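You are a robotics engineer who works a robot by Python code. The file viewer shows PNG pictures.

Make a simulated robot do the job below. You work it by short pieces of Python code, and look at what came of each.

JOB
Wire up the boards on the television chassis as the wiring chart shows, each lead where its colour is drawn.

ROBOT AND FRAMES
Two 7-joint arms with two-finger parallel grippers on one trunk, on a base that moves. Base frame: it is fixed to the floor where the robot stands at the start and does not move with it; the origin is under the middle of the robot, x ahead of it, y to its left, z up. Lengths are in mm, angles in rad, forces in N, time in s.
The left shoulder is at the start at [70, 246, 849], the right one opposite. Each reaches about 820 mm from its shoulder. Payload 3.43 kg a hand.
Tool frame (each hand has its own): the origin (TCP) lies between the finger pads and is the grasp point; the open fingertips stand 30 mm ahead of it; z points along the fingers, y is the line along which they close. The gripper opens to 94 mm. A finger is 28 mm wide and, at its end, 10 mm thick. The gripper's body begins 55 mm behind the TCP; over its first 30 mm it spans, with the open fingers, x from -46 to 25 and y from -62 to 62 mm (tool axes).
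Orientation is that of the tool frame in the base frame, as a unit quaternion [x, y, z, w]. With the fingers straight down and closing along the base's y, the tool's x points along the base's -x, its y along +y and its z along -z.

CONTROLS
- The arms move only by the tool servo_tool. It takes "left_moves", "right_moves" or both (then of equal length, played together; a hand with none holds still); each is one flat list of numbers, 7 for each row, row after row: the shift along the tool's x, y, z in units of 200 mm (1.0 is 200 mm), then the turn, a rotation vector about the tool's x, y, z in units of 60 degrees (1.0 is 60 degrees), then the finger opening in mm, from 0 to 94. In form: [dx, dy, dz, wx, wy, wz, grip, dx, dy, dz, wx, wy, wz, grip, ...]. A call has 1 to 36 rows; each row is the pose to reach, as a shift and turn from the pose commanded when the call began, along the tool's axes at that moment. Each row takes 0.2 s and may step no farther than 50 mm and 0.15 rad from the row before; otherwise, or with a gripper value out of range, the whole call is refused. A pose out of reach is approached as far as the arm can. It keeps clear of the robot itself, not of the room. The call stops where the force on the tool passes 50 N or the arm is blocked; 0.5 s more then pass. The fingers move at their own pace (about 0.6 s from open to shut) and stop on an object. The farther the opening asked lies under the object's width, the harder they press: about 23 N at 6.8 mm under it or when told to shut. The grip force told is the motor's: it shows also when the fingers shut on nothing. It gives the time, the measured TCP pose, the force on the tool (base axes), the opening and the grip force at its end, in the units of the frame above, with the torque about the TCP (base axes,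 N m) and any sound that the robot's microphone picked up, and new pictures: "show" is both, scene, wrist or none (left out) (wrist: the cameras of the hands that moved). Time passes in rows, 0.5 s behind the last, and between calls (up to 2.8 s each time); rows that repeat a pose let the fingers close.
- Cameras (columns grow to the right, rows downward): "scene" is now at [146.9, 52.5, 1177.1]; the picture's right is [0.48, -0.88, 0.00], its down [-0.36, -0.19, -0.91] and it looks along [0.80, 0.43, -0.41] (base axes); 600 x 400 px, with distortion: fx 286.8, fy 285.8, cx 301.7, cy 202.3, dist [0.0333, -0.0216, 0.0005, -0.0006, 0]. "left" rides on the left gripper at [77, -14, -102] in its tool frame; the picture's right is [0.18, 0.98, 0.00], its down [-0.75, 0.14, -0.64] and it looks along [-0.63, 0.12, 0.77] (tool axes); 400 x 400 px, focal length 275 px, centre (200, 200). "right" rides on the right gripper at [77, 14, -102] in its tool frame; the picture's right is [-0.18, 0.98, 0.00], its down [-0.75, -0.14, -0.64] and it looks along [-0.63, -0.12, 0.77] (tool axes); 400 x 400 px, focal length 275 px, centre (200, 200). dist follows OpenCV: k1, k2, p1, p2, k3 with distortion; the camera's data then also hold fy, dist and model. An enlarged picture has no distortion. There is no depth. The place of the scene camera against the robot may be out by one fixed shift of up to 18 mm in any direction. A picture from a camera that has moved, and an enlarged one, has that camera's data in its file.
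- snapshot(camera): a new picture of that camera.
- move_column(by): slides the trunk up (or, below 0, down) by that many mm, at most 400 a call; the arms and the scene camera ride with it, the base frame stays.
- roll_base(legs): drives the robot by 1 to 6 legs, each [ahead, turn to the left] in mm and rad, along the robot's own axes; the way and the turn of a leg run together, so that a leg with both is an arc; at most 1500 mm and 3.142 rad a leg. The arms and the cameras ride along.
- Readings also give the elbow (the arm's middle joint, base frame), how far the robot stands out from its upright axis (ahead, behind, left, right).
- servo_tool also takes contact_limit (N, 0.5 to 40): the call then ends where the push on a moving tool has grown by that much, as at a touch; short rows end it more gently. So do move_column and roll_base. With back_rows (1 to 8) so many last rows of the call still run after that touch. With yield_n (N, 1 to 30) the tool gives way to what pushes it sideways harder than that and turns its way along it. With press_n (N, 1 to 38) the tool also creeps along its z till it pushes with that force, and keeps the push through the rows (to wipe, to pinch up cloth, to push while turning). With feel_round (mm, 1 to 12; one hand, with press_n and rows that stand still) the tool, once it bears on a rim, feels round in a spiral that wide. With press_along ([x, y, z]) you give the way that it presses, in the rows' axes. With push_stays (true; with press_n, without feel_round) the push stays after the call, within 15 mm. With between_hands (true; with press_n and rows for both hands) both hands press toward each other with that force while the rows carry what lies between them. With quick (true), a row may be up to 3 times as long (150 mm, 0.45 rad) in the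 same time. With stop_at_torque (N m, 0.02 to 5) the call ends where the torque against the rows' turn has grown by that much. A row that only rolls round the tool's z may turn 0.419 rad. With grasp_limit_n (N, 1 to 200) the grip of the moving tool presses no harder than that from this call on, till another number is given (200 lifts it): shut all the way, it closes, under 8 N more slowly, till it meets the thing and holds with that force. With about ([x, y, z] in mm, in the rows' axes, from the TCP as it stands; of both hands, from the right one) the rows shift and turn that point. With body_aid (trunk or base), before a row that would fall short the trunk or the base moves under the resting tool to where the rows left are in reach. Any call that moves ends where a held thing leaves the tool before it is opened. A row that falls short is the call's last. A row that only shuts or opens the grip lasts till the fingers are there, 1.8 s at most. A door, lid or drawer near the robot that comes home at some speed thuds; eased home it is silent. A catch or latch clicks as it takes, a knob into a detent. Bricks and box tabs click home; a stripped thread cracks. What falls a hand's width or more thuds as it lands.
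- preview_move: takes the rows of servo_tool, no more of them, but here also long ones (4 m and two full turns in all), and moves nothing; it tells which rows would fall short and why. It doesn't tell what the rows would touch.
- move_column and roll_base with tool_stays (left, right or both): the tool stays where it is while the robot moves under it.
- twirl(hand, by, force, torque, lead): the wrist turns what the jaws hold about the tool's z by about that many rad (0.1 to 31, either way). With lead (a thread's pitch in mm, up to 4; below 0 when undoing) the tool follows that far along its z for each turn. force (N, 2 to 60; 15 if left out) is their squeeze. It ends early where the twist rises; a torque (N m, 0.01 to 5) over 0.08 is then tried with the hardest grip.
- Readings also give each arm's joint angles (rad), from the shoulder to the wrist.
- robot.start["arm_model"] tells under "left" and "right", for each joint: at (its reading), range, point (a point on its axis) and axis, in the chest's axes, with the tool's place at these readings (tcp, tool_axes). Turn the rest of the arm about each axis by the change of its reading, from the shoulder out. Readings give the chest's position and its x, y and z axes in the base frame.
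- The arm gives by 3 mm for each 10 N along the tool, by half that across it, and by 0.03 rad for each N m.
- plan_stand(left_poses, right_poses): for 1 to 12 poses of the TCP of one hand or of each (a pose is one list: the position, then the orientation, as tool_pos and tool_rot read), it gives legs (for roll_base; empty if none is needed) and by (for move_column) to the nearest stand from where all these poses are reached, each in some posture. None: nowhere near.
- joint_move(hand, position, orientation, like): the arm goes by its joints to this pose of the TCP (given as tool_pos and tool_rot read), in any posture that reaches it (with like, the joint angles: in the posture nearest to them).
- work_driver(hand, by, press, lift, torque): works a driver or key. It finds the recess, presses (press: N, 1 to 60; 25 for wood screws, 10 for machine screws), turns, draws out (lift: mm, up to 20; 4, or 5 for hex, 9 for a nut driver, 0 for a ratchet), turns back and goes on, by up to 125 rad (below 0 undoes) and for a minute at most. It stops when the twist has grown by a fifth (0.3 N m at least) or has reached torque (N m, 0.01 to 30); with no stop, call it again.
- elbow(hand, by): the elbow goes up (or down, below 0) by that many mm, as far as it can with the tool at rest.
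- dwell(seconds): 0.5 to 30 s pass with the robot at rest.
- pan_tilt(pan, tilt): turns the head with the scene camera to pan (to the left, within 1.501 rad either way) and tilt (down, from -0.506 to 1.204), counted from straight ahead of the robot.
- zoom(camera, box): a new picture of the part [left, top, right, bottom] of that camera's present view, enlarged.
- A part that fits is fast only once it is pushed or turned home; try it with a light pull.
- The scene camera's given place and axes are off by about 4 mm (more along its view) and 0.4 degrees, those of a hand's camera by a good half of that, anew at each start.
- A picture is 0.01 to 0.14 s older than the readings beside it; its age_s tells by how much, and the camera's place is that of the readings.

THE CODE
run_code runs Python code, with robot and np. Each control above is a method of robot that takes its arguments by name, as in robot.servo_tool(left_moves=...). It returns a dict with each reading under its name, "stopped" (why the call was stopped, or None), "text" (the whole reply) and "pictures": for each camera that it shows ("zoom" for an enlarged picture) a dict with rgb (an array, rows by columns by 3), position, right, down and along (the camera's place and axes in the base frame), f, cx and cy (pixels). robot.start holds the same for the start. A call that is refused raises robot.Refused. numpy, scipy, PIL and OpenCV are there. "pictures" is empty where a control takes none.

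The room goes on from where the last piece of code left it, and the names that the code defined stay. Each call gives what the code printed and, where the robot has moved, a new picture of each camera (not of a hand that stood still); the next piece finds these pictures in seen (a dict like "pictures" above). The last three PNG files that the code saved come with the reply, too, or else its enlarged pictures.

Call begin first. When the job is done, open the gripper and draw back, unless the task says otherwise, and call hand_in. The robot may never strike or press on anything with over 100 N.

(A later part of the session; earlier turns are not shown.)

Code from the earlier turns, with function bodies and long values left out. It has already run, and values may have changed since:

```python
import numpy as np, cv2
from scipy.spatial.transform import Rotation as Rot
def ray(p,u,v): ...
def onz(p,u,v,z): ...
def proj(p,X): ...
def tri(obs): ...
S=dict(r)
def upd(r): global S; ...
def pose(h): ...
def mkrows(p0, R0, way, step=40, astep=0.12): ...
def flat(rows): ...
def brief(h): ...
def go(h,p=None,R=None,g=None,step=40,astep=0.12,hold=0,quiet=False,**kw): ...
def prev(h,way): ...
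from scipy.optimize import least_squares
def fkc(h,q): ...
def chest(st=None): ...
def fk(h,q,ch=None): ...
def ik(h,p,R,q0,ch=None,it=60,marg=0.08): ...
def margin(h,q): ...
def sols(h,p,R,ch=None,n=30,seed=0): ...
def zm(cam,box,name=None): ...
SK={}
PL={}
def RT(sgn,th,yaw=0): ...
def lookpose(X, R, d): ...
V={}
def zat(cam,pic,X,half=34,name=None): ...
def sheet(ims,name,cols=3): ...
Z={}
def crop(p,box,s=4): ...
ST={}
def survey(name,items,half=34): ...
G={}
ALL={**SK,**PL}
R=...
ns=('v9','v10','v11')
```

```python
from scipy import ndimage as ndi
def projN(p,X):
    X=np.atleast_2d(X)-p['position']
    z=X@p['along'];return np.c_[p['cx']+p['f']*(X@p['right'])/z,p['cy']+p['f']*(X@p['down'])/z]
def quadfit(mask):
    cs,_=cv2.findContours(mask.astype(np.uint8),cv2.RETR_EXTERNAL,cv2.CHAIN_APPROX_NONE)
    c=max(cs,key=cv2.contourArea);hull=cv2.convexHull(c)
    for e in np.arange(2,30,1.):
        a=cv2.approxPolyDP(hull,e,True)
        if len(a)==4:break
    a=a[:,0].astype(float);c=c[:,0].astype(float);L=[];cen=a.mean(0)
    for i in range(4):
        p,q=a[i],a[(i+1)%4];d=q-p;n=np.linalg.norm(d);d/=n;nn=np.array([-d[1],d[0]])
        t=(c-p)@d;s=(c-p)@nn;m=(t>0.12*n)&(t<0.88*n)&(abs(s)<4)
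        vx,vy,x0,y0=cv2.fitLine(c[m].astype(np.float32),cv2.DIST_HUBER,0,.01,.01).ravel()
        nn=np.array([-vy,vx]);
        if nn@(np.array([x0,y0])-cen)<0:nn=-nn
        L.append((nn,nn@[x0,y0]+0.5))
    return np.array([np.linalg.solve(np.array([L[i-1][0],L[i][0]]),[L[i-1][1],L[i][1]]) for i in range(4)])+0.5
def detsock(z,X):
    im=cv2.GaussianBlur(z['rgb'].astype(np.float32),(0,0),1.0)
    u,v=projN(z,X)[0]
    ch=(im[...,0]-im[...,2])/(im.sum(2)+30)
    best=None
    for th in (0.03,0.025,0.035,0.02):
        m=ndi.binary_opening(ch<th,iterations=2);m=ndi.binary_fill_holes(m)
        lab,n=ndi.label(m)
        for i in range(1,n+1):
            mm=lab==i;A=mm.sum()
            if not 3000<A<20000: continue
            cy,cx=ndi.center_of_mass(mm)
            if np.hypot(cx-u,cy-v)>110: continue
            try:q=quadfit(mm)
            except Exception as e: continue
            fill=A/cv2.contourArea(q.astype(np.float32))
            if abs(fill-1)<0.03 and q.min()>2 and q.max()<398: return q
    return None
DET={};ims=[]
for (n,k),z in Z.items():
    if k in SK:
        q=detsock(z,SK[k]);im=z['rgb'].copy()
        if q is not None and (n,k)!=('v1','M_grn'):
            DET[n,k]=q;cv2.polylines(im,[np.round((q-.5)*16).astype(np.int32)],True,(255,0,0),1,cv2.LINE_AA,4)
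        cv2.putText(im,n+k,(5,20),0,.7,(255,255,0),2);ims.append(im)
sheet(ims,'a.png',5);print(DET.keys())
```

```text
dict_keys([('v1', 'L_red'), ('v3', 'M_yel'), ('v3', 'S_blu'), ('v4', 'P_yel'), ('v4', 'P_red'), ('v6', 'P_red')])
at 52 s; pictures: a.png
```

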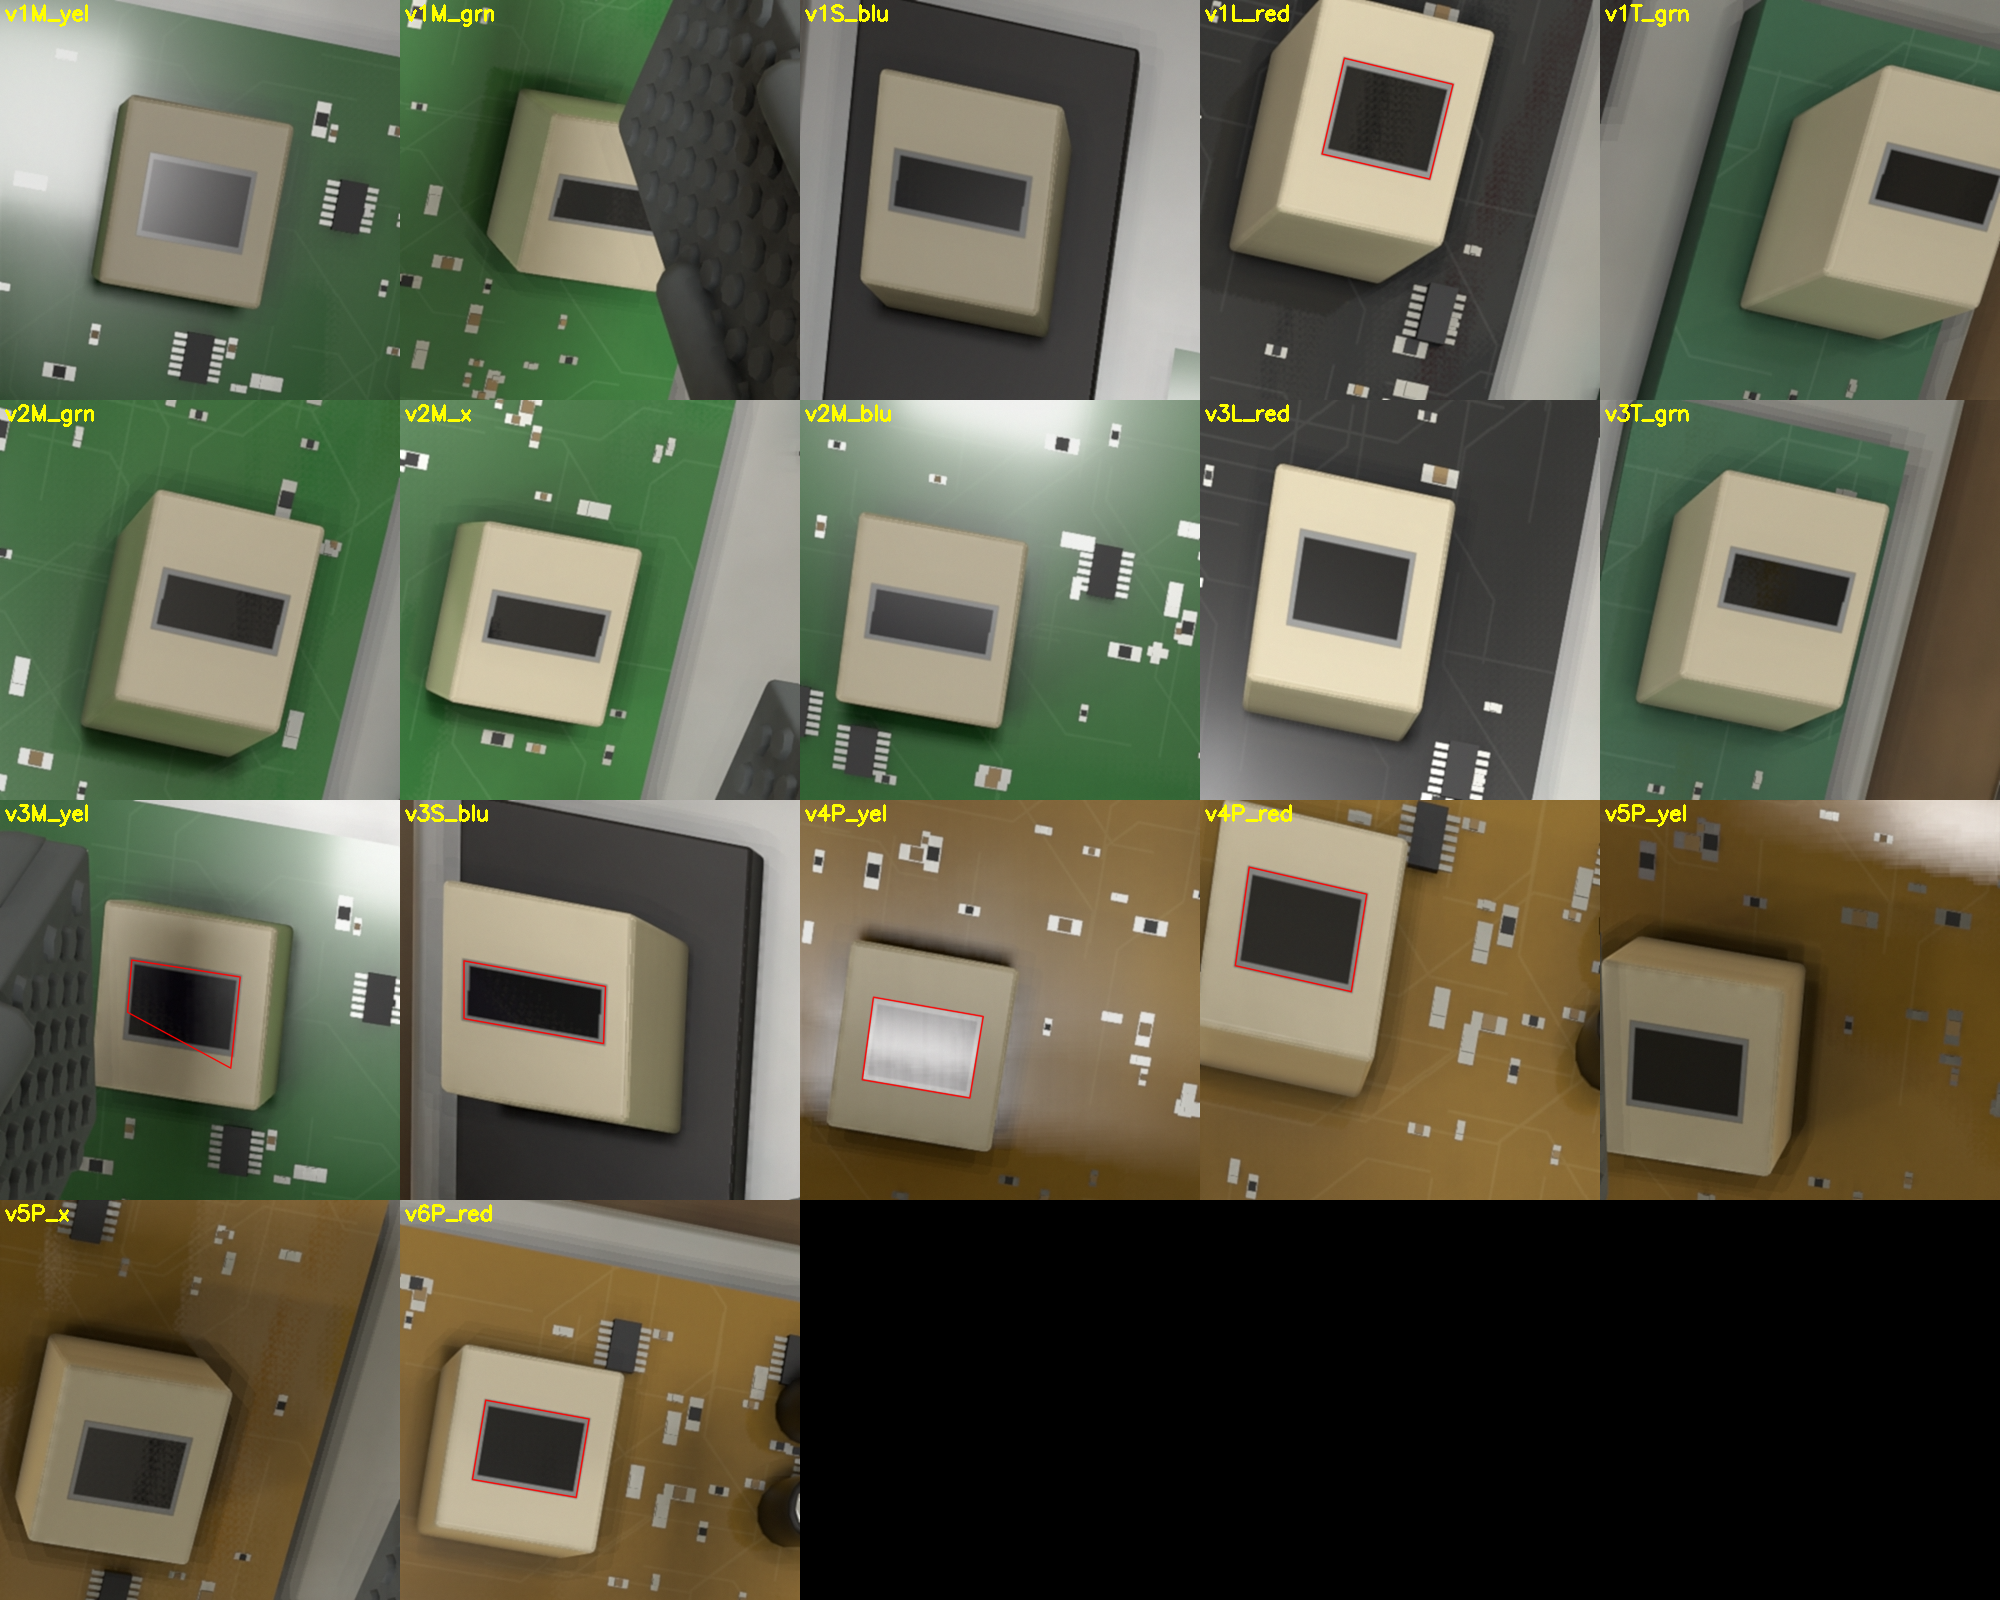

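```python
MAN={('v1','M_yel'):[(150,153),(257,172),(242,254),(136,236)],
('v1','S_blu'):[(94,148),(232,177),(225,238),(88,210)],
('v1','L_red'):[(144,58),(253,84),(230,179),(122,154)],
('v2','M_grn'):[(163,168),(291,196),(277,256),(150,227)],
('v2','M_x'):[(92,190),(211,211),(200,262),(81,241)],
('v2','M_blu'):[(70,183),(199,206),(191,260),(63,238)],
('v3','L_red'):[(100,129),(216,153),(202,247),(87,224)],
('v3','T_grn'):[(131,146),(256,173),(241,232),(117,206)],
('v3','M_yel'):[(130,157),(242,175),(235,257),(123,239)],
('v3','S_blu'):[(62,158),(207,185),(205,245),(61,220)],
('v4','P_yel'):[(73,198),(183,217),(170,297),(62,279)],
('v4','P_red'):[(49,67),(167,94),(151,192),(35,166)],
('v5','P_yel'):[(30,220),(149,239),(142,323),(26,304)],
('v5','P_x'):[(85,220),(192,238),(174,315),(67,299)],
('v6','P_red'):[(85,200),(189,219),(176,297),(72,279)]}
def refquad(z,q,w=4):
    im=z['rgb'].astype(np.float32);ch=cv2.GaussianBlur(im[...,0]-im[...,2],(0,0),0.8)
    q=np.array(q,float);cen=q.mean(0);L=[]
    for i in range(4):
        p,pq=q[i],q[(i+1)%4];d=pq-p;n=np.array([-d[1],d[0]])/np.linalg.norm(d)
        if n@(p-cen)<0:n=-n
        s=np.arange(-w,w+.01,.25);pts=[]
        for t0,t1 in ((.1,.5),(.5,.9)):
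            t=np.linspace(t0,t1,25);P=p+t[:,None,None]*d+s[None,:,None]*n-0.5
            pr=ndi.map_coordinates(ch,[P[...,1],P[...,0]],order=1,mode='nearest').mean(0)
            g=ndi.gaussian_filter1d(pr,3,order=1,mode='nearest');pts.append(p+(t0+t1)/2*d+s[g.argmax()]*n)
        dd=pts[1]-pts[0];nn=np.array([-dd[1],dd[0]]);L.append((nn,nn@pts[0]))
    return np.array([np.linalg.solve(np.array([L[i-1][0],L[i][0]]),[L[i-1][1],L[i][1]]) for i in range(4)])
DET={k:refquad(Z[k],q) for k,q in MAN.items()}
print(max(np.abs(DET[k]-MAN[k]).max() for k in MAN))
for k in SK:
    o=[(Z[kk],*DET[kk].mean(0)) for kk in DET if kk[1]==k]
    if len(o)>1: print(k,tri(o))
for kk in DET:
    P=np.array([onz(Z[kk],*c,846) for c in DET[kk]]);print(kk,P.mean(0),np.linalg.norm(P-np.roll(P,1,0),axis=1),np.degrees(np.arctan2(*(P[1]-P[0]+P[2]-P[3])[1::-1])).round(1))
go('left',[850,250,1050],RT(1,20))
print(S['left_joint angles'])
for p,R in [([900,300,1050],RT(-1,20))]:
    for q in sols('left',p,R,n=20): print(q,fk('left',q)[2][3])
print(prev('left',[([900,300,1050],RT(1,0,60),94),([900,300,1050],RT(1,0,120),94),([900,300,1050],RT(-1,20),94)])['text'])
print(prev('left',[([900,300,1050],RT(1,0,-60),94),([900,300,1050],RT(1,0,-120),94),([900,300,1050],RT(-1,20),94)])['text'])
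```

```text
1.4907933394128747
P_red (array([987.273, 575.637, 856.503]), [0.22468888682565427, 0.22468888682526844])
P_yel (array([986.967, 495.367, 860.352]), [0.15655776704517096, 0.1565577670452341])
L_red (array([1045.664,  415.146,  858.482]), [0.11259194922790576, 0.11259194922799456])
M_yel (array([995.948, 335.703, 858.501]), [0.061015468473029466, 0.06101546847304591])
S_blu (array([938.675, 370.312, 859.301]), [0.003332506635715216, 0.0033325066358202396])
('v1', 'M_yel') [997.491 336.12  846.   ] [11.194 15.074 11.177 15.012] -0.1
('v1', 'S_blu') [936.83 372.85 846.  ] [ 7.26  17.337  7.241 17.429] -0.1
('v1', 'L_red') [1050.128  419.958  846.   ] [11.185 14.969 11.125 15.007] -0.1
('v2', 'M_grn') [1060.642  282.396  846.   ] [ 7.236 17.424  7.301 17.469] 0.0
('v2', 'M_x') [1060.627  214.171  846.   ] [ 7.33  17.474  7.226 17.428] -0.0
('v2', 'M_blu') [992.429 214.162 846.   ] [ 7.254 17.374  7.298 17.449] 0.2
('v3', 'L_red') [1046.354  418.682  846.   ] [11.176 15.062 11.182 15.033] 0.1
('v3', 'T_grn') [1116.937  424.072  846.   ] [ 7.307 17.442  7.286 17.51 ] 0.1
('v3', 'M_yel') [993.84  334.497 846.   ] [11.215 14.97  11.136 15.072] 0.0
('v3', 'S_blu') [932.889 371.234 846.   ] [ 7.252 17.408  7.26  17.433] 0.1
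('v4', 'P_yel') [987.275 494.533 846.   ] [11.24  15.141 11.248 15.121] -0.1
('v4', 'P_red') [987.275 578.79  846.   ] [11.201 15.028 11.175 15.048] -0.1
('v5', 'P_yel') [984.209 491.568 846.   ] [11.166 15.013 11.156 15.041] -0.1
('v5', 'P_x') [1073.696  491.407  846.   ] [11.231 15.096 11.131 15.082] -0.1
('v6', 'P_red') [989.566 577.307 846.   ] [11.228 15.06  11.185 15.088] 0.0
left t 53.7 pos [ 849.4  251.1 1048.4] z [-0.001  0.341 -0.94 ] y [ 1.    -0.004 -0.002] F [0.5, 0.0, -0.1] w 94.1 gf 0.0 elb [731.2, 498.0, 1196.4] stop None
[2.129, 1.497, 1.171, 2.4, -0.449, -2.618, 0.773]
[-0.7    1.142 -2.108  2.174  0.959  2.199 -1.625] [ 634.811  524.102 1097.817]
[ 1.626  1.927  1.672  2.175  1.355  1.806 -1.484] [ 617.279  539.75  1180.918]
[-0.257  0.963 -2.387  2.174 -0.43  -2.69  -2.829] [ 656.867  488.321 1032.595]
[-0.262  0.966 -2.385  2.174 -0.435 -2.681 -2.837] [ 656.573  488.888 1033.342]
[ 2.511 -0.256 -0.984  2.174  1.46  -1.502  0.921] [ 726.953  136.375 1403.51 ]
[ 0.518  2.247  2.434  2.174 -0.42  -1.238  2.267] [ 610.333  495.213 1337.471]
[ 0.492  2.267  2.444  2.175  2.068  1.219 -1.572] [ 610.818  491.279 1343.371]
[ 0.484  2.273  2.447  2.174 -0.396 -1.214  2.234] [ 611.003  490.061 1345.128]
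[ 2.785 -0.037 -0.808  2.174 -2.753  1.207 -2.773] [ 692.931  215.399 1446.599]
[ 0.417  2.328  2.47   2.175  2.167  1.164 -1.617] [ 612.891  478.161 1360.928]
[ 2.883  0.062 -0.755  2.174  0.875 -1.118  1.121] [ 679.433  250.633 1454.478]
[ 2.672 -0.138 -0.876  2.174 -2.65   1.325 -2.92 ] [ 707.935  178.888 1431.722]
[ 2.067  1.938  1.319  2.174 -0.659 -1.991  2.92 ] [ 624.992  535.324 1138.76 ]
[ 2.823  2.144  0.787  2.174 -0.493 -2.581 -2.922] [ 652.674  495.982 1043.123]
[ 0.351  2.389  2.486  2.175  2.266  1.117 -1.67 ] [ 615.263  464.313 1376.747]
[ 0.355  2.384  2.486  2.174 -0.275 -1.121  2.085] [ 615.224  465.425 1375.533]
every row is in reach
every row is in reach
at 54 s; pictures: scene, left
```

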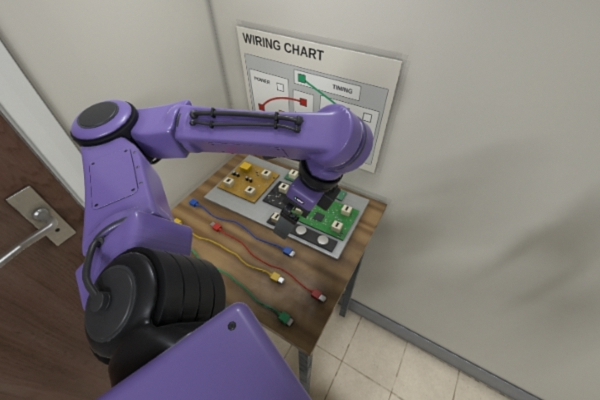

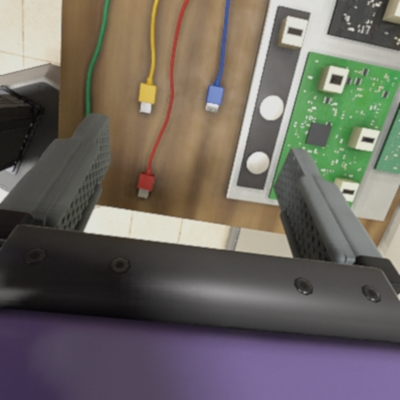

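```python
p=np.array([870,290,1060.]);R=RT(-1,10)
q,ok=ik('left',p,R,[1.9,1.7,1.4,2.2,1.2,1.9,-1.6]);print(q,ok)
q0=np.array(S['left_joint angles'])
for t in np.linspace(0,1,9):
    f=fk('left',q0+(q-q0)*t);print(f[0],f[2][3],f[2][5])
r=upd(robot.joint_move(hand='left',position=p.tolist(),orientation=R.as_quat().tolist(),like=q.tolist()));brief('left');print(S['left_joint angles'])
```

```text
[ 1.922  1.907  1.495  2.314  1.058  2.113 -1.456] True
[ 850.247  250.883 1049.071] [ 730.659  498.395 1197.924] [ 850.724  186.207 1227.722]
[ 771.639  168.38  1063.857] [ 719.914  505.109 1190.398] [ 856.342  200.937 1230.779]
[ 756.891   86.932 1141.822] [ 708.458  511.344 1183.482] [ 861.237  216.53  1233.542]
[ 817.18    49.151 1232.076] [ 696.336  517.07  1177.214] [ 865.302  232.904 1236.057]
[ 920.599   71.817 1278.852] [ 683.599  522.257 1171.626] [ 868.432  249.965 1238.38 ]
[1010.131  139.501 1254.624] [ 670.299  526.873 1166.749] [ 870.537  267.612 1240.574]
[1035.485  216.808 1175.868] [ 656.493  530.892 1162.609] [ 871.533  285.732 1242.71 ]
[ 980.31   270.86  1092.825] [ 642.24   534.284 1159.225] [ 871.349  304.206 1244.867]
[ 869.932  289.881 1060.021] [ 627.602  537.022 1156.615] [ 869.929  322.905 1247.129]
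left t 59.3 pos [ 869.3  288.2 1059.4] z [-0.002 -0.176 -0.984] y [-1.     0.002  0.001] F [-0.4, 0.1, -0.1] w 94.1 gf 0.0 elb [625.8, 539.1, 1158.8] stop None
[1.939, 1.913, 1.466, 2.318, 1.052, 2.101, -1.454]
at 59 s; pictures: scene, left
```

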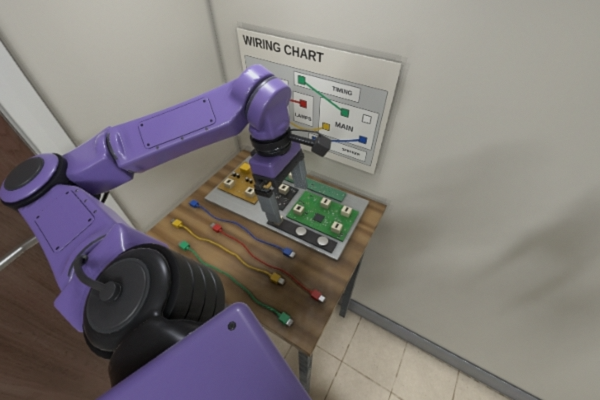

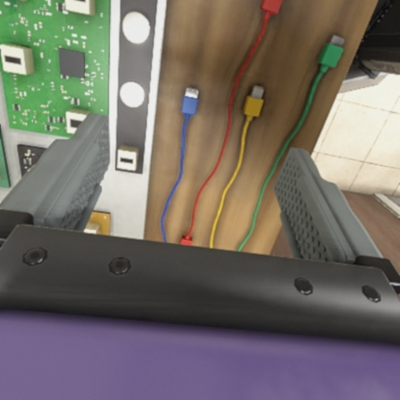

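```python
SK0=dict(SK)
for k in SK:
    SK[k]=np.mean([onz(Z[kk],*DET[kk].mean(0),858.5) for kk in DET if kk[1]==k],0)
for name,p,R in [('w1',[1010,290,960],RT(-1,20)),('w2',[1000,370,950],RT(-1,35)),('w3',[1060,450,960],RT(-1,20)),('w4',[1000,500,980],RT(-1,-5,20))]:
    t=prev('left',[(p,R,94)])['text'];print(t)
    if 'every' not in t: continue
    go('left',p,R,hold=2);G[name]=survey(name,SK)
ns=[n for n in ('w1','w2','w3','w4') if n in G]
sheet([V[n] for n in ns],'a.png',4)
sheet([Z[n,k] for n in ns for k in G[n]],'b.png',5)
```

```text
every row is in reach
left t 60.9 pos [1010.8  292.7  961.8] z [ 0.003 -0.337 -0.941] y [-1.     0.001 -0.003] F [-0.4, 0.3, -0.4] w 94.1 gf 0.0 elb [714.6, 508.4, 1181.5] stop None
w1 ['M_yel', 'M_grn', 'M_x', 'M_blu']
every row is in reach
left t 62.2 pos [1000.6  369.   949.2] z [-0.001 -0.576 -0.818] y [-1.     0.     0.001] F [-0.1, -0.9, -0.6] w 94.1 gf 0.3 elb [675.0, 524.8, 1164.2] stop None
w2 ['M_yel', 'M_grn', 'S_blu']
every row is in reach
left t 63.6 pos [1059.8  450.6  960.7] z [ 0.    -0.343 -0.939] y [-1.    -0.003  0.   ] F [0.2, -0.3, -0.7] w 94.1 gf 0.0 elb [728.1, 503.4, 1189.2] stop None
w3 ['P_yel', 'P_x', 'L_red', 'T_grn', 'S_blu']
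every row is in reach
left t 65.0 pos [1000.5  501.7  979.2] z [-0.026  0.081 -0.996] y [-0.938 -0.347 -0.004] F [-0.7, -0.3, 0.2] w 94.1 gf 0.0 elb [673.6, 525.0, 1170.3] stop None
w4 ['P_red', 'P_yel']
at 65 s; pictures: scene, left, a.png, b.png
```

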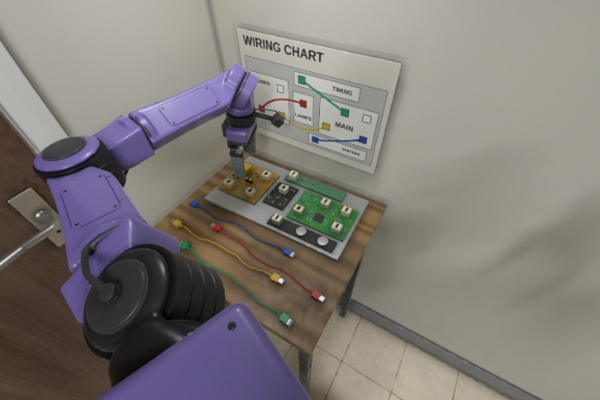

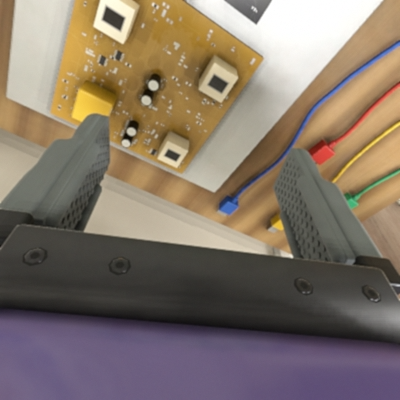

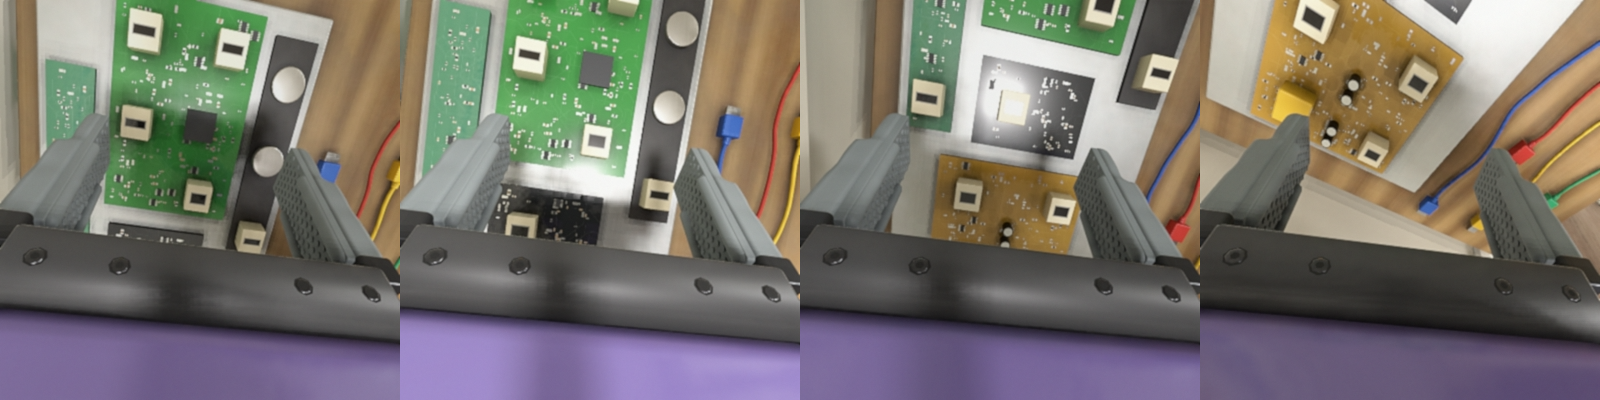

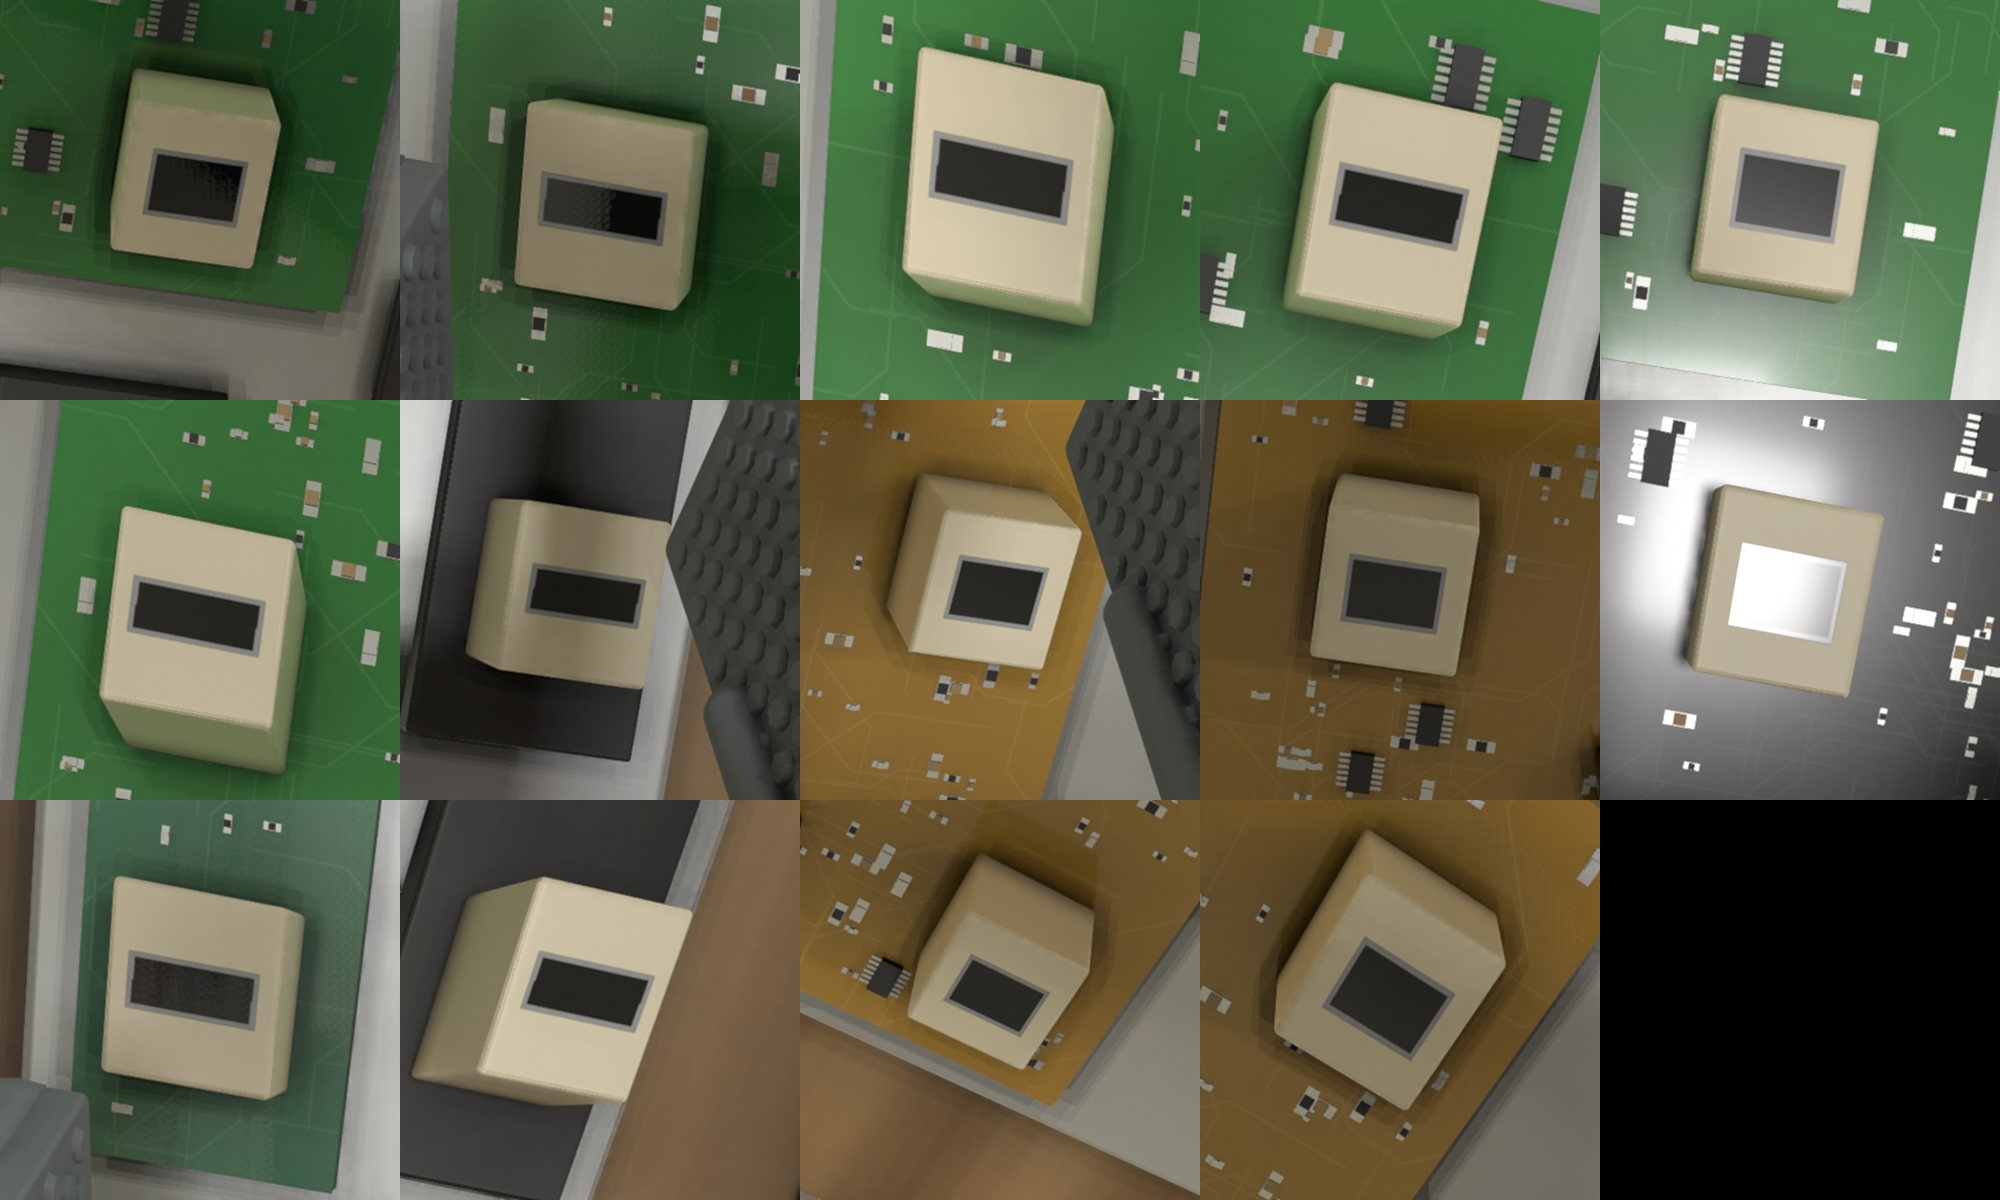

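```python
MW={('w1','M_yel'):[(153,148),(248,163),(236,227),(143,215)],
('w1','M_grn'):[(142,172),(267,192),(262,246),(139,226)],
('w1','M_x'):[(134,131),(273,161),(266,224),(128,194)],
('w1','M_blu'):[(139,162),(269,191),(257,250),(128,222)],
('w2','M_yel'):[(141,148),(245,166),(234,243),(131,226)],
('w2','M_grn'):[(132,175),(265,202),(259,257),(127,231)],
('w2','S_blu'):[(133,164),(246,182),(239,228),(126,212)],
('w3','P_yel'):[(159,155),(249,168),(232,230),(143,218)],
('w3','P_x'):[(147,154),(246,169),(238,234),(141,220)],
('w3','L_red'):[(142,143),(246,163),(231,243),(128,224)],
('w3','T_grn'):[(130,150),(260,175),(255,230),(125,206)],
('w3','S_blu'):[(139,151),(255,176),(236,232),(121,207)],
('w4','P_red'):[(172,154),(249,193),(220,236),(144,198)],
('w4','P_yel'):[(165,137),(255,194),(211,261),(123,206)]}
for k,q in MW.items():
    d=refquad(Z[k],q,3)
    if np.abs(d-q).max()>2.5: print('keep manual',k);d=np.array(q,float)
    DET[k]=np.roll(d,2,0)
FLAT={k:('grn' in k or 'blu' in k or k=='M_x') for k in SK}
def cal(p,c):
    # corrected picture: c = shift (3, camera axes) + rotvec (3, camera axes)
    M=np.c_[p['right'],p['down'],p['along']];U,_,Vt=np.linalg.svd(M);M=U@Vt
    M2=M@Rot.from_rotvec(c[3:6]).as_matrix();o=dict(p)
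    o.update(position=np.array(p['position'])+M@c[:3],right=M2[:,0],down=M2[:,1],along=M2[:,2]);return o
SN=list(SK);VN=sorted({k[0] for k in DET})
CS=np.array([[-1,1,0],[1,1,0],[1,-1,0],[-1,-1,0]])/2
def unpack(x):
    return x[:6],x[6:26].reshape(10,2),x[26],x[27:31],x[31],x[32:].reshape(-1,6)
def res(x):
    c,xy,z,dm,yaw,pv=unpack(x);r=[]
    for (n,k),q in DET.items():
        d=dm[:2] if FLAT[k] else dm[2:]
        P=Rot.from_euler('z',yaw).apply(CS*[d[0],d[1],0])+np.r_[xy[SN.index(k)],z]
        r.append((projN(cal(Z[n,k],c+pv[VN.index(n)]),P)-q).ravel()/0.7)
    r.append((pv/[.3,.3,.3,.001,.001,.001]).ravel());r.append(c/[3,3,3,.005,.005,.005])
    return np.concatenate(r)
x0=np.r_[np.zeros(6),np.array([SK[k][:2] for k in SN]).ravel(),858.5,16.3,6.8,14,10.5,0,np.zeros(6*len(VN))]
o=least_squares(res,x0,x_scale='jac');c,xy,z,dm,yaw,pv=unpack(o.x)
sd=np.sqrt(np.diag(np.linalg.inv(o.jac.T@o.jac)))
print(c,sd[:6],z,sd[26],dm,yaw,np.sqrt(np.mean(o.fun[:8*len(DET)]**2))*.7);print(pv*[1,1,1,1e3,1e3,1e3])
CAL=c.copy()
for k,v in zip(SN,xy): SK[k]=np.r_[v,z];print(k,SK[k])
```

```text
keep manual ('w3', 'P_x')
[ 1.175  0.521 -1.72  -0.001 -0.003 -0.   ] [0.245 0.386 0.625 0.001 0.001 0.001] 858.746243513002 0.7231315503054041 [16.591  6.918 14.317 10.614] -0.000993634406113305 0.30779586712666773
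[[ 0.178  0.481 -0.14  -0.851  0.673 -0.498]
 [-0.607 -0.602 -0.428  1.767 -1.329 -0.365]
 [ 0.494  0.104  0.702 -1.068  0.463  1.458]
 [-0.213 -0.096  0.172  0.054 -0.423 -0.232]
 [ 0.447 -0.076 -0.196  0.269  1.069 -0.114]
 [-0.318  0.045  0.053 -0.136 -0.767 -0.125]
 [-0.193  0.034  0.087 -0.448 -0.311 -0.115]
 [ 0.203 -0.24   0.14   0.756  0.398 -0.625]
 [-0.264  0.277 -0.263 -0.151 -0.339  0.202]
 [ 0.284  0.078 -0.144 -0.222  0.451  0.403]]
P_red [987.303 575.086 858.746]
P_yel [987.259 494.958 858.746]
P_x [1072.216  494.82   858.746]
L_red [1047.075  414.926  858.746]
T_grn [1114.014  419.866  858.746]
M_yel [997.018 335.065 858.746]
M_grn [1057.003  279.954  858.746]
M_x [1056.969  214.959  858.746]
M_blu [991.984 214.986 858.746]
S_blu [939.132 370.118 858.746]
at 65 s; pictures: none, as the robot has not moved
```

```python
from scipy.spatial import ConvexHull
def cmask(rgb,col):
    im=cv2.GaussianBlur(rgb.astype(np.float32),(0,0),0.9)+4
    R_,G_,B_=im[...,0],im[...,1],im[...,2]
    if col=='blu': return (B_-R_)/(B_+R_)>0.13
    if col=='grn': return ((G_-R_)/(G_+R_)>0.14)&(G_>B_)
    if col=='red': return ((R_-G_)/(R_+G_)>0.30)
    if col=='yel': return ((G_-B_)/(G_+B_)>0.36)&(G_/R_>0.62)
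sph=np.array([[np.cos(a)*np.cos(b),np.sin(a)*np.cos(b),np.sin(b)] for b in np.linspace(-1.4,1.4,8) for a in np.linspace(0,2*np.pi,16,endpoint=False)]+[[0,0,1],[0,0,-1],[1,0,0],[-1,0,0],[0,1,0],[0,-1,0]])
C8=np.array([[a,b,c_] for a in(-1,1) for b in(-1,1) for c_ in(-1,1)])
# plug frame: x width, y toward tip, z thickness; origin body centre
def bodypts(d,r=1.2):
    out=[]
    for c_ in C8:
        s=sph[(sph*c_>=-1e-9).all(1)]
        out.append(c_*(np.array(d)/2-r)+r*s)
    return np.vstack(out)
TIP={True:[14.6,10.,5.],False:[12.2,14.,8.6]}
def tippts(d,flat,tp=None):
    w,l,t=TIP[flat] if tp is None else tp;y0=d[1]/2
    return np.array([[a*w/2,y,b*t/2] for a in(-1,1) for b in(-1,1) for y in(y0,y0+l-2.5)]+[[a*(w/2-.8),y0+l,b*(t/2-.8)] for a in(-1,1) for b in(-1,1)])
def conepts(d):
    return np.array([[r*np.cos(a),-d[1]/2-y,r*np.sin(a)] for y,r in((0,4.2),(8,2.9),(14,2.9)) for a in np.linspace(0,6.28,12)])
def sdist(P2,pts):
    e=ConvexHull(P2).equations
    return (pts@e[:,:2].T+e[:,2]).max(1)
def contour(rgb,col):
    m=ndi.binary_opening(cmask(rgb,col),iterations=1);m=ndi.binary_fill_holes(m)
    cs,_=cv2.findContours(m.astype(np.uint8),cv2.RETR_EXTERNAL,cv2.CHAIN_APPROX_NONE)
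    c=np.vstack([c[:,0] for c in cs if len(c)>80]).astype(float)
    H,W=m.shape
    return c[(c[:,0]>1)&(c[:,1]>1)&(c[:,0]<W-2)&(c[:,1]<H-2)][::2]+.5
def isflat(k): return 'blu' in k or 'grn' in k
def select(pc,c,X,R,d,flat,tol):
    b=sdist(projN(pc,R.apply(bodypts(d))+X),c)
    t=sdist(projN(pc,R.apply(tippts(d,flat))+X),c);k=sdist(projN(pc,R.apply(conepts(d))+X),c)
    return c[(abs(b)<tol)&(t>4)&(k>4)]
def draw(pc,X,R,d,flat,pts=None,im=None):
    im=pc['rgb'].copy() if im is None else im
    for P,cl in((bodypts(d),(255,255,255)),(tippts(d,flat),(0,255,255))):
        P2=projN(pc,R.apply(P)+X);h=P2[ConvexHull(P2).vertices]
        cv2.polylines(im,[np.round((h-.5)*16).astype(np.int32)],True,cl,1,cv2.LINE_AA,4)
    if pts is not None:
        for u,v in pts[::3]: im[int(v),int(u)]=(255,0,255)
    return im
PN=list(PL);PV=[kk for kk in Z if kk[1] in PL]
CT={kk:contour(Z[kk]['rgb'],kk[1][:3]) for kk in PV};PC={kk:cal(Z[kk],CAL) for kk in PV}
x=[]
for k in PN:
    kk=[a for a in PV if a[1]==k][0]
    m=ndi.binary_opening(cmask(Z[kk]['rgb'],k[:3]),iterations=25);v,u=ndi.center_of_mass(m)
    x+=list(onz(PC[kk],u,v,826)[:2])+[0 if k[-1]=='L' else np.pi]
x=np.array(x+[826,18,20,14.])
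def pp(x,k):
    i=PN.index(k);return np.r_[x[3*i:3*i+2],x[24]],Rot.from_euler('z',x[3*i+2])
for tol in (30,15,6,4):
    SEL={kk:select(PC[kk],CT[kk],*pp(x,kk[1]),x[25:],isflat(kk[1]),tol) for kk in PV}
    def res(x):
        B=bodypts(x[25:]);r=[]
        for kk in PV:
            X,R=pp(x,kk[1]);r.append(sdist(projN(PC[kk],R.apply(B)+X),SEL[kk])+.5)
        return np.concatenate(r)
    o=least_squares(res,x,loss='soft_l1',x_scale='jac',max_nfev=25);x=o.x;print(x[24:],np.sqrt(np.mean(o.fun**2)))
PD=x[25:].copy();PP={k:pp(x,k) for k in PN}
for k in PN: print(k,PP[k][0],PP[k][1].as_euler('xyz',degrees=True)[2].round(1))
sheet([draw(PC[kk],*PP[kk[1]],PD,isflat(kk[1]),SEL[kk]) for kk in PV],'a.png',5)
```

```text
[828.392  17.962  20.101  12.254] 6.358590171603788
[828.341  18.024  20.084  12.055] 3.607094387615039
[828.189  18.144  19.965  11.847] 2.0920952924613823
[828.259  18.16   19.987  11.791] 1.4000909513680588
bluR [873.835 297.779 828.259] 178.4
yelR [795.334 285.752 828.259] 178.4
redR [806.182 180.777 828.259] 172.9
grnR [725.153 217.602 828.259] 174.0
bluL [882.875 628.054 828.259] -1.3
yelL [804.366 615.512 828.259] -1.2
redL [845.21  507.779 828.259] -6.7
grnL [759.462 544.384 828.259] -5.8
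at 65 s; pictures: a.png
```

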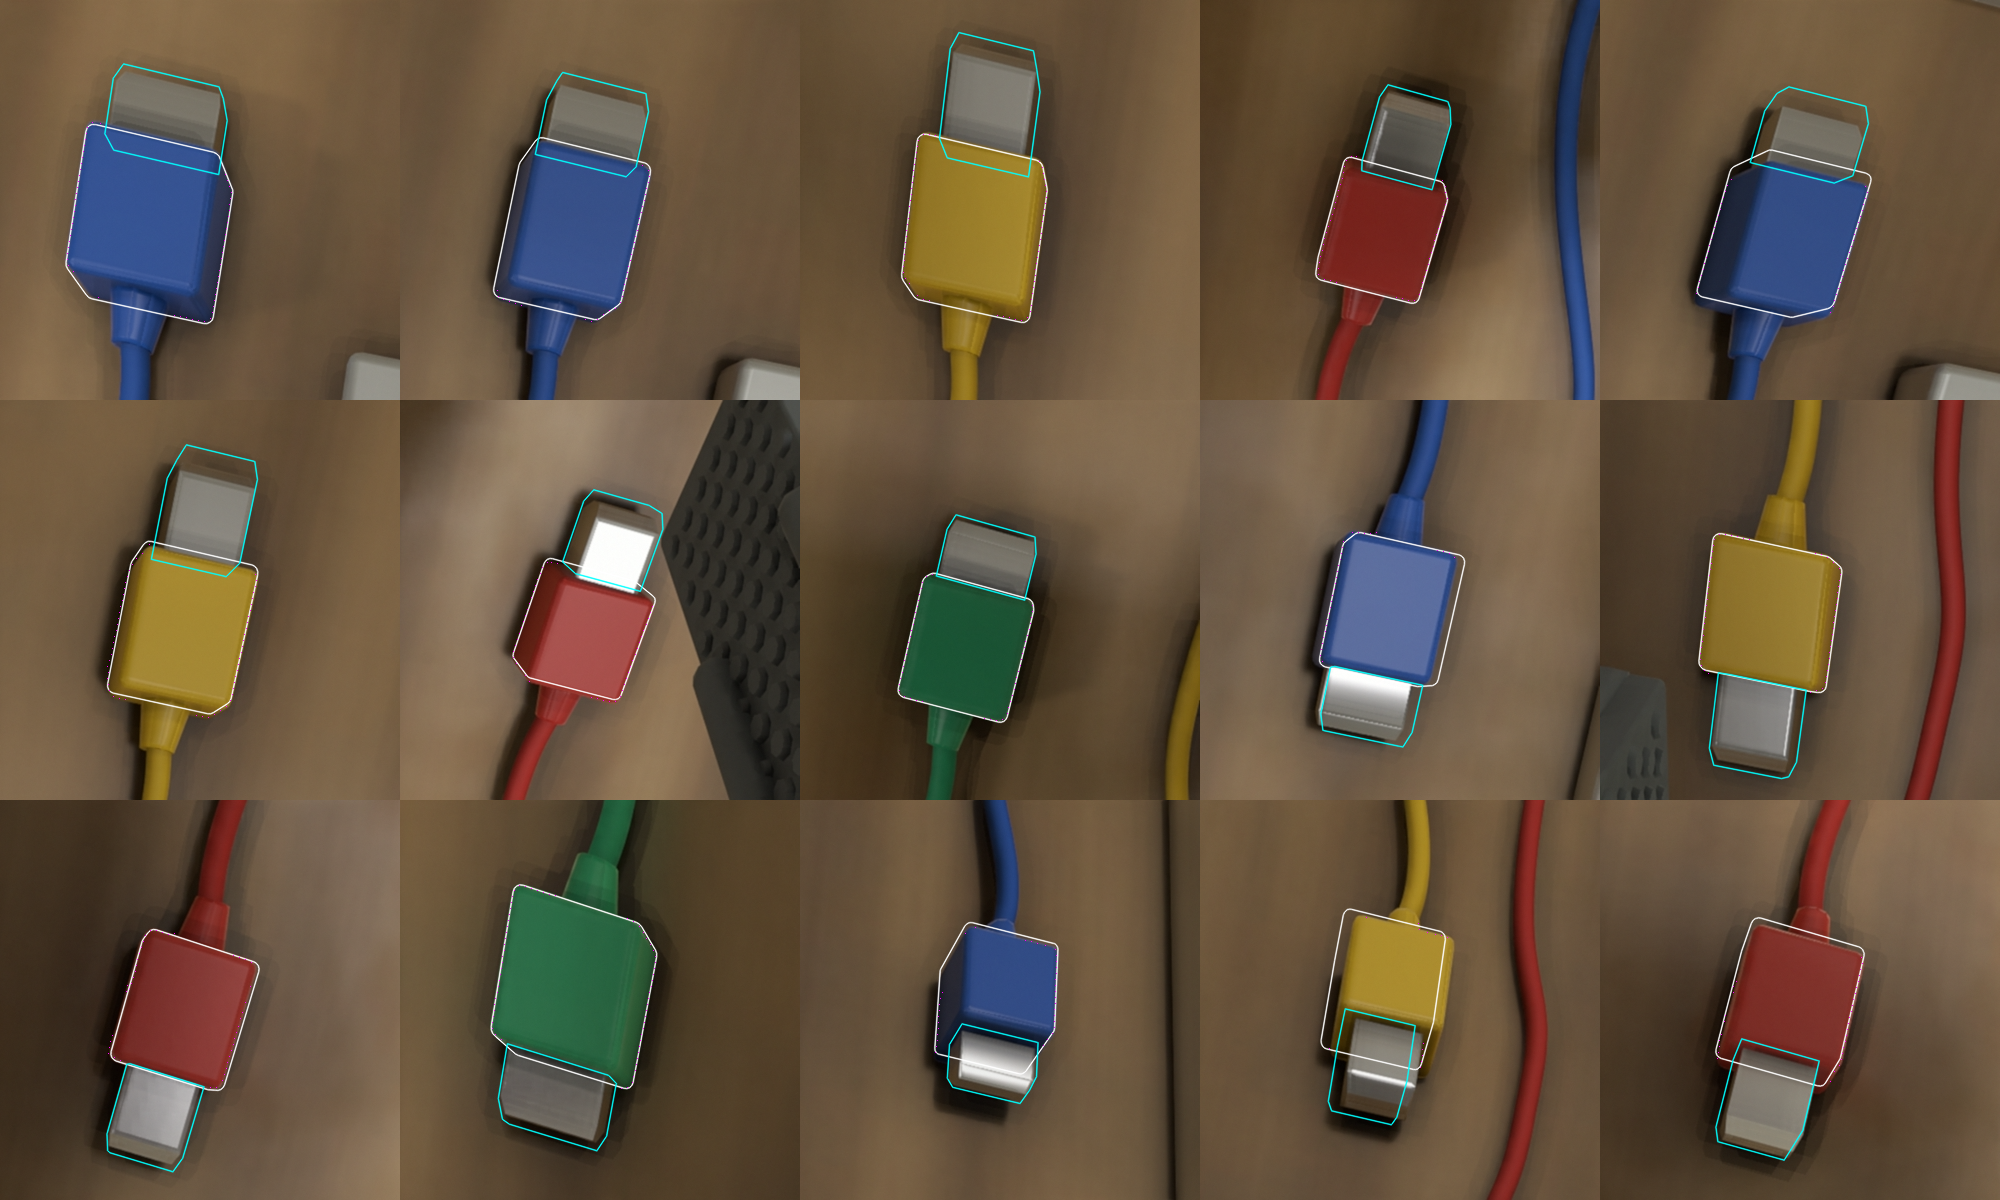

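```python
def warp(pc,O,ex,ey,rx,ry,s=8):
    # picture of plane O+a*ex+b*ey ; a to right, b upward
    a,b=np.meshgrid(np.arange(rx[0],rx[1],1/s),np.arange(ry[1],ry[0],-1/s))
    P=O+a[...,None]*ex+b[...,None]*ey
    uv=projN(pc,P.reshape(-1,3)).reshape(a.shape+(2,)).astype(np.float32)-.5
    return cv2.remap(pc['rgb'],uv[...,0],uv[...,1],cv2.INTER_LINEAR)
def grid(im,rx,ry,s=8,st=10):
    im=im.copy()
    for a in range(int(np.ceil(rx[0]/st)*st),int(rx[1]),st):
        u=int((a-rx[0])*s);cv2.line(im,(u,0),(u,im.shape[0]),(255,255,0) if a==0 else (0,200,255),1);cv2.putText(im,str(a),(u+2,12),0,.4,(255,0,0),1)
    for b in range(int(np.ceil(ry[0]/st)*st),int(ry[1]),st):
        v=int((ry[1]-b)*s);cv2.line(im,(0,v),(im.shape[1],v),(255,255,0) if b==0 else (0,200,255),1);cv2.putText(im,str(b),(2,v-2),0,.4,(255,0,0),1)
    return im
p,R=pose('left');ims=[]
for box,sg in(([250,135,380,265],1),([10,105,150,245],-1)):
    zf=cal(zm('left',box),CAL)
    ims.append(zf['rgb']);ims.append(grid(warp(zf,p+R.apply([0,47*sg,0]),R.apply([1,0,0]),R.apply([0,0,1]),(-25,25),(-35,40)),(-25,25),(-35,40)))
sheet(ims,'a.png',4)
sc=robot.snapshot(camera='scene')['pictures']['scene']
zat('scene',sc,p,33,'b.png');
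```

```text
at 65 s; pictures: a.png, b.png
```

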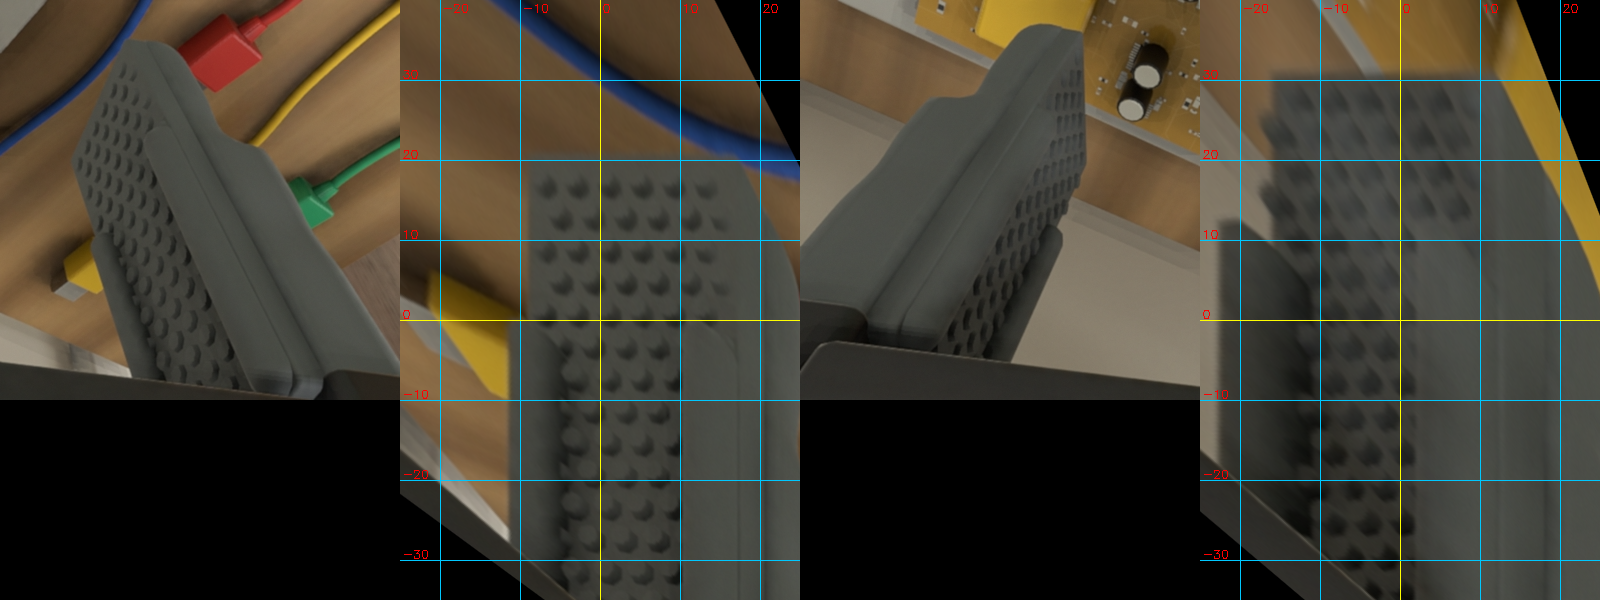

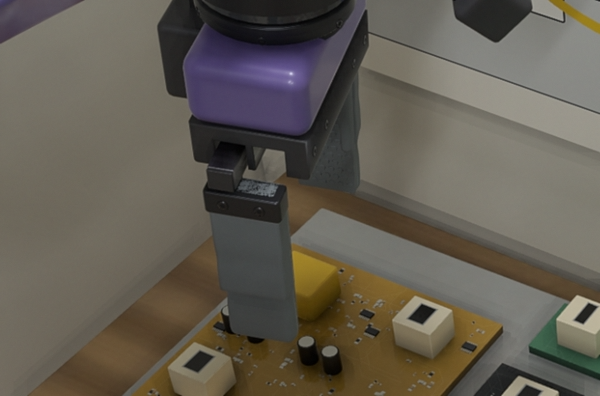

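```python
ims=[]
for n in ('v3','v5','w3','v6'):
    ims.append(grid(warp(cal(V[n],CAL),np.array([0,0,822.]),np.array([0,-1,0]),np.array([1,0,0]),(-740,-300),(860,1220),2),(-740,-300),(860,1220),2,20))
sheet(ims,'a.png',2)
Rr=RT(1,20,-90)
print(prev('left',[([980,420,1000],RT(-1,10,45),94),([980,420,1000],Rr,94)])['text'])
```

```text
every row is in reach
at 65 s; pictures: scene, a.png
```

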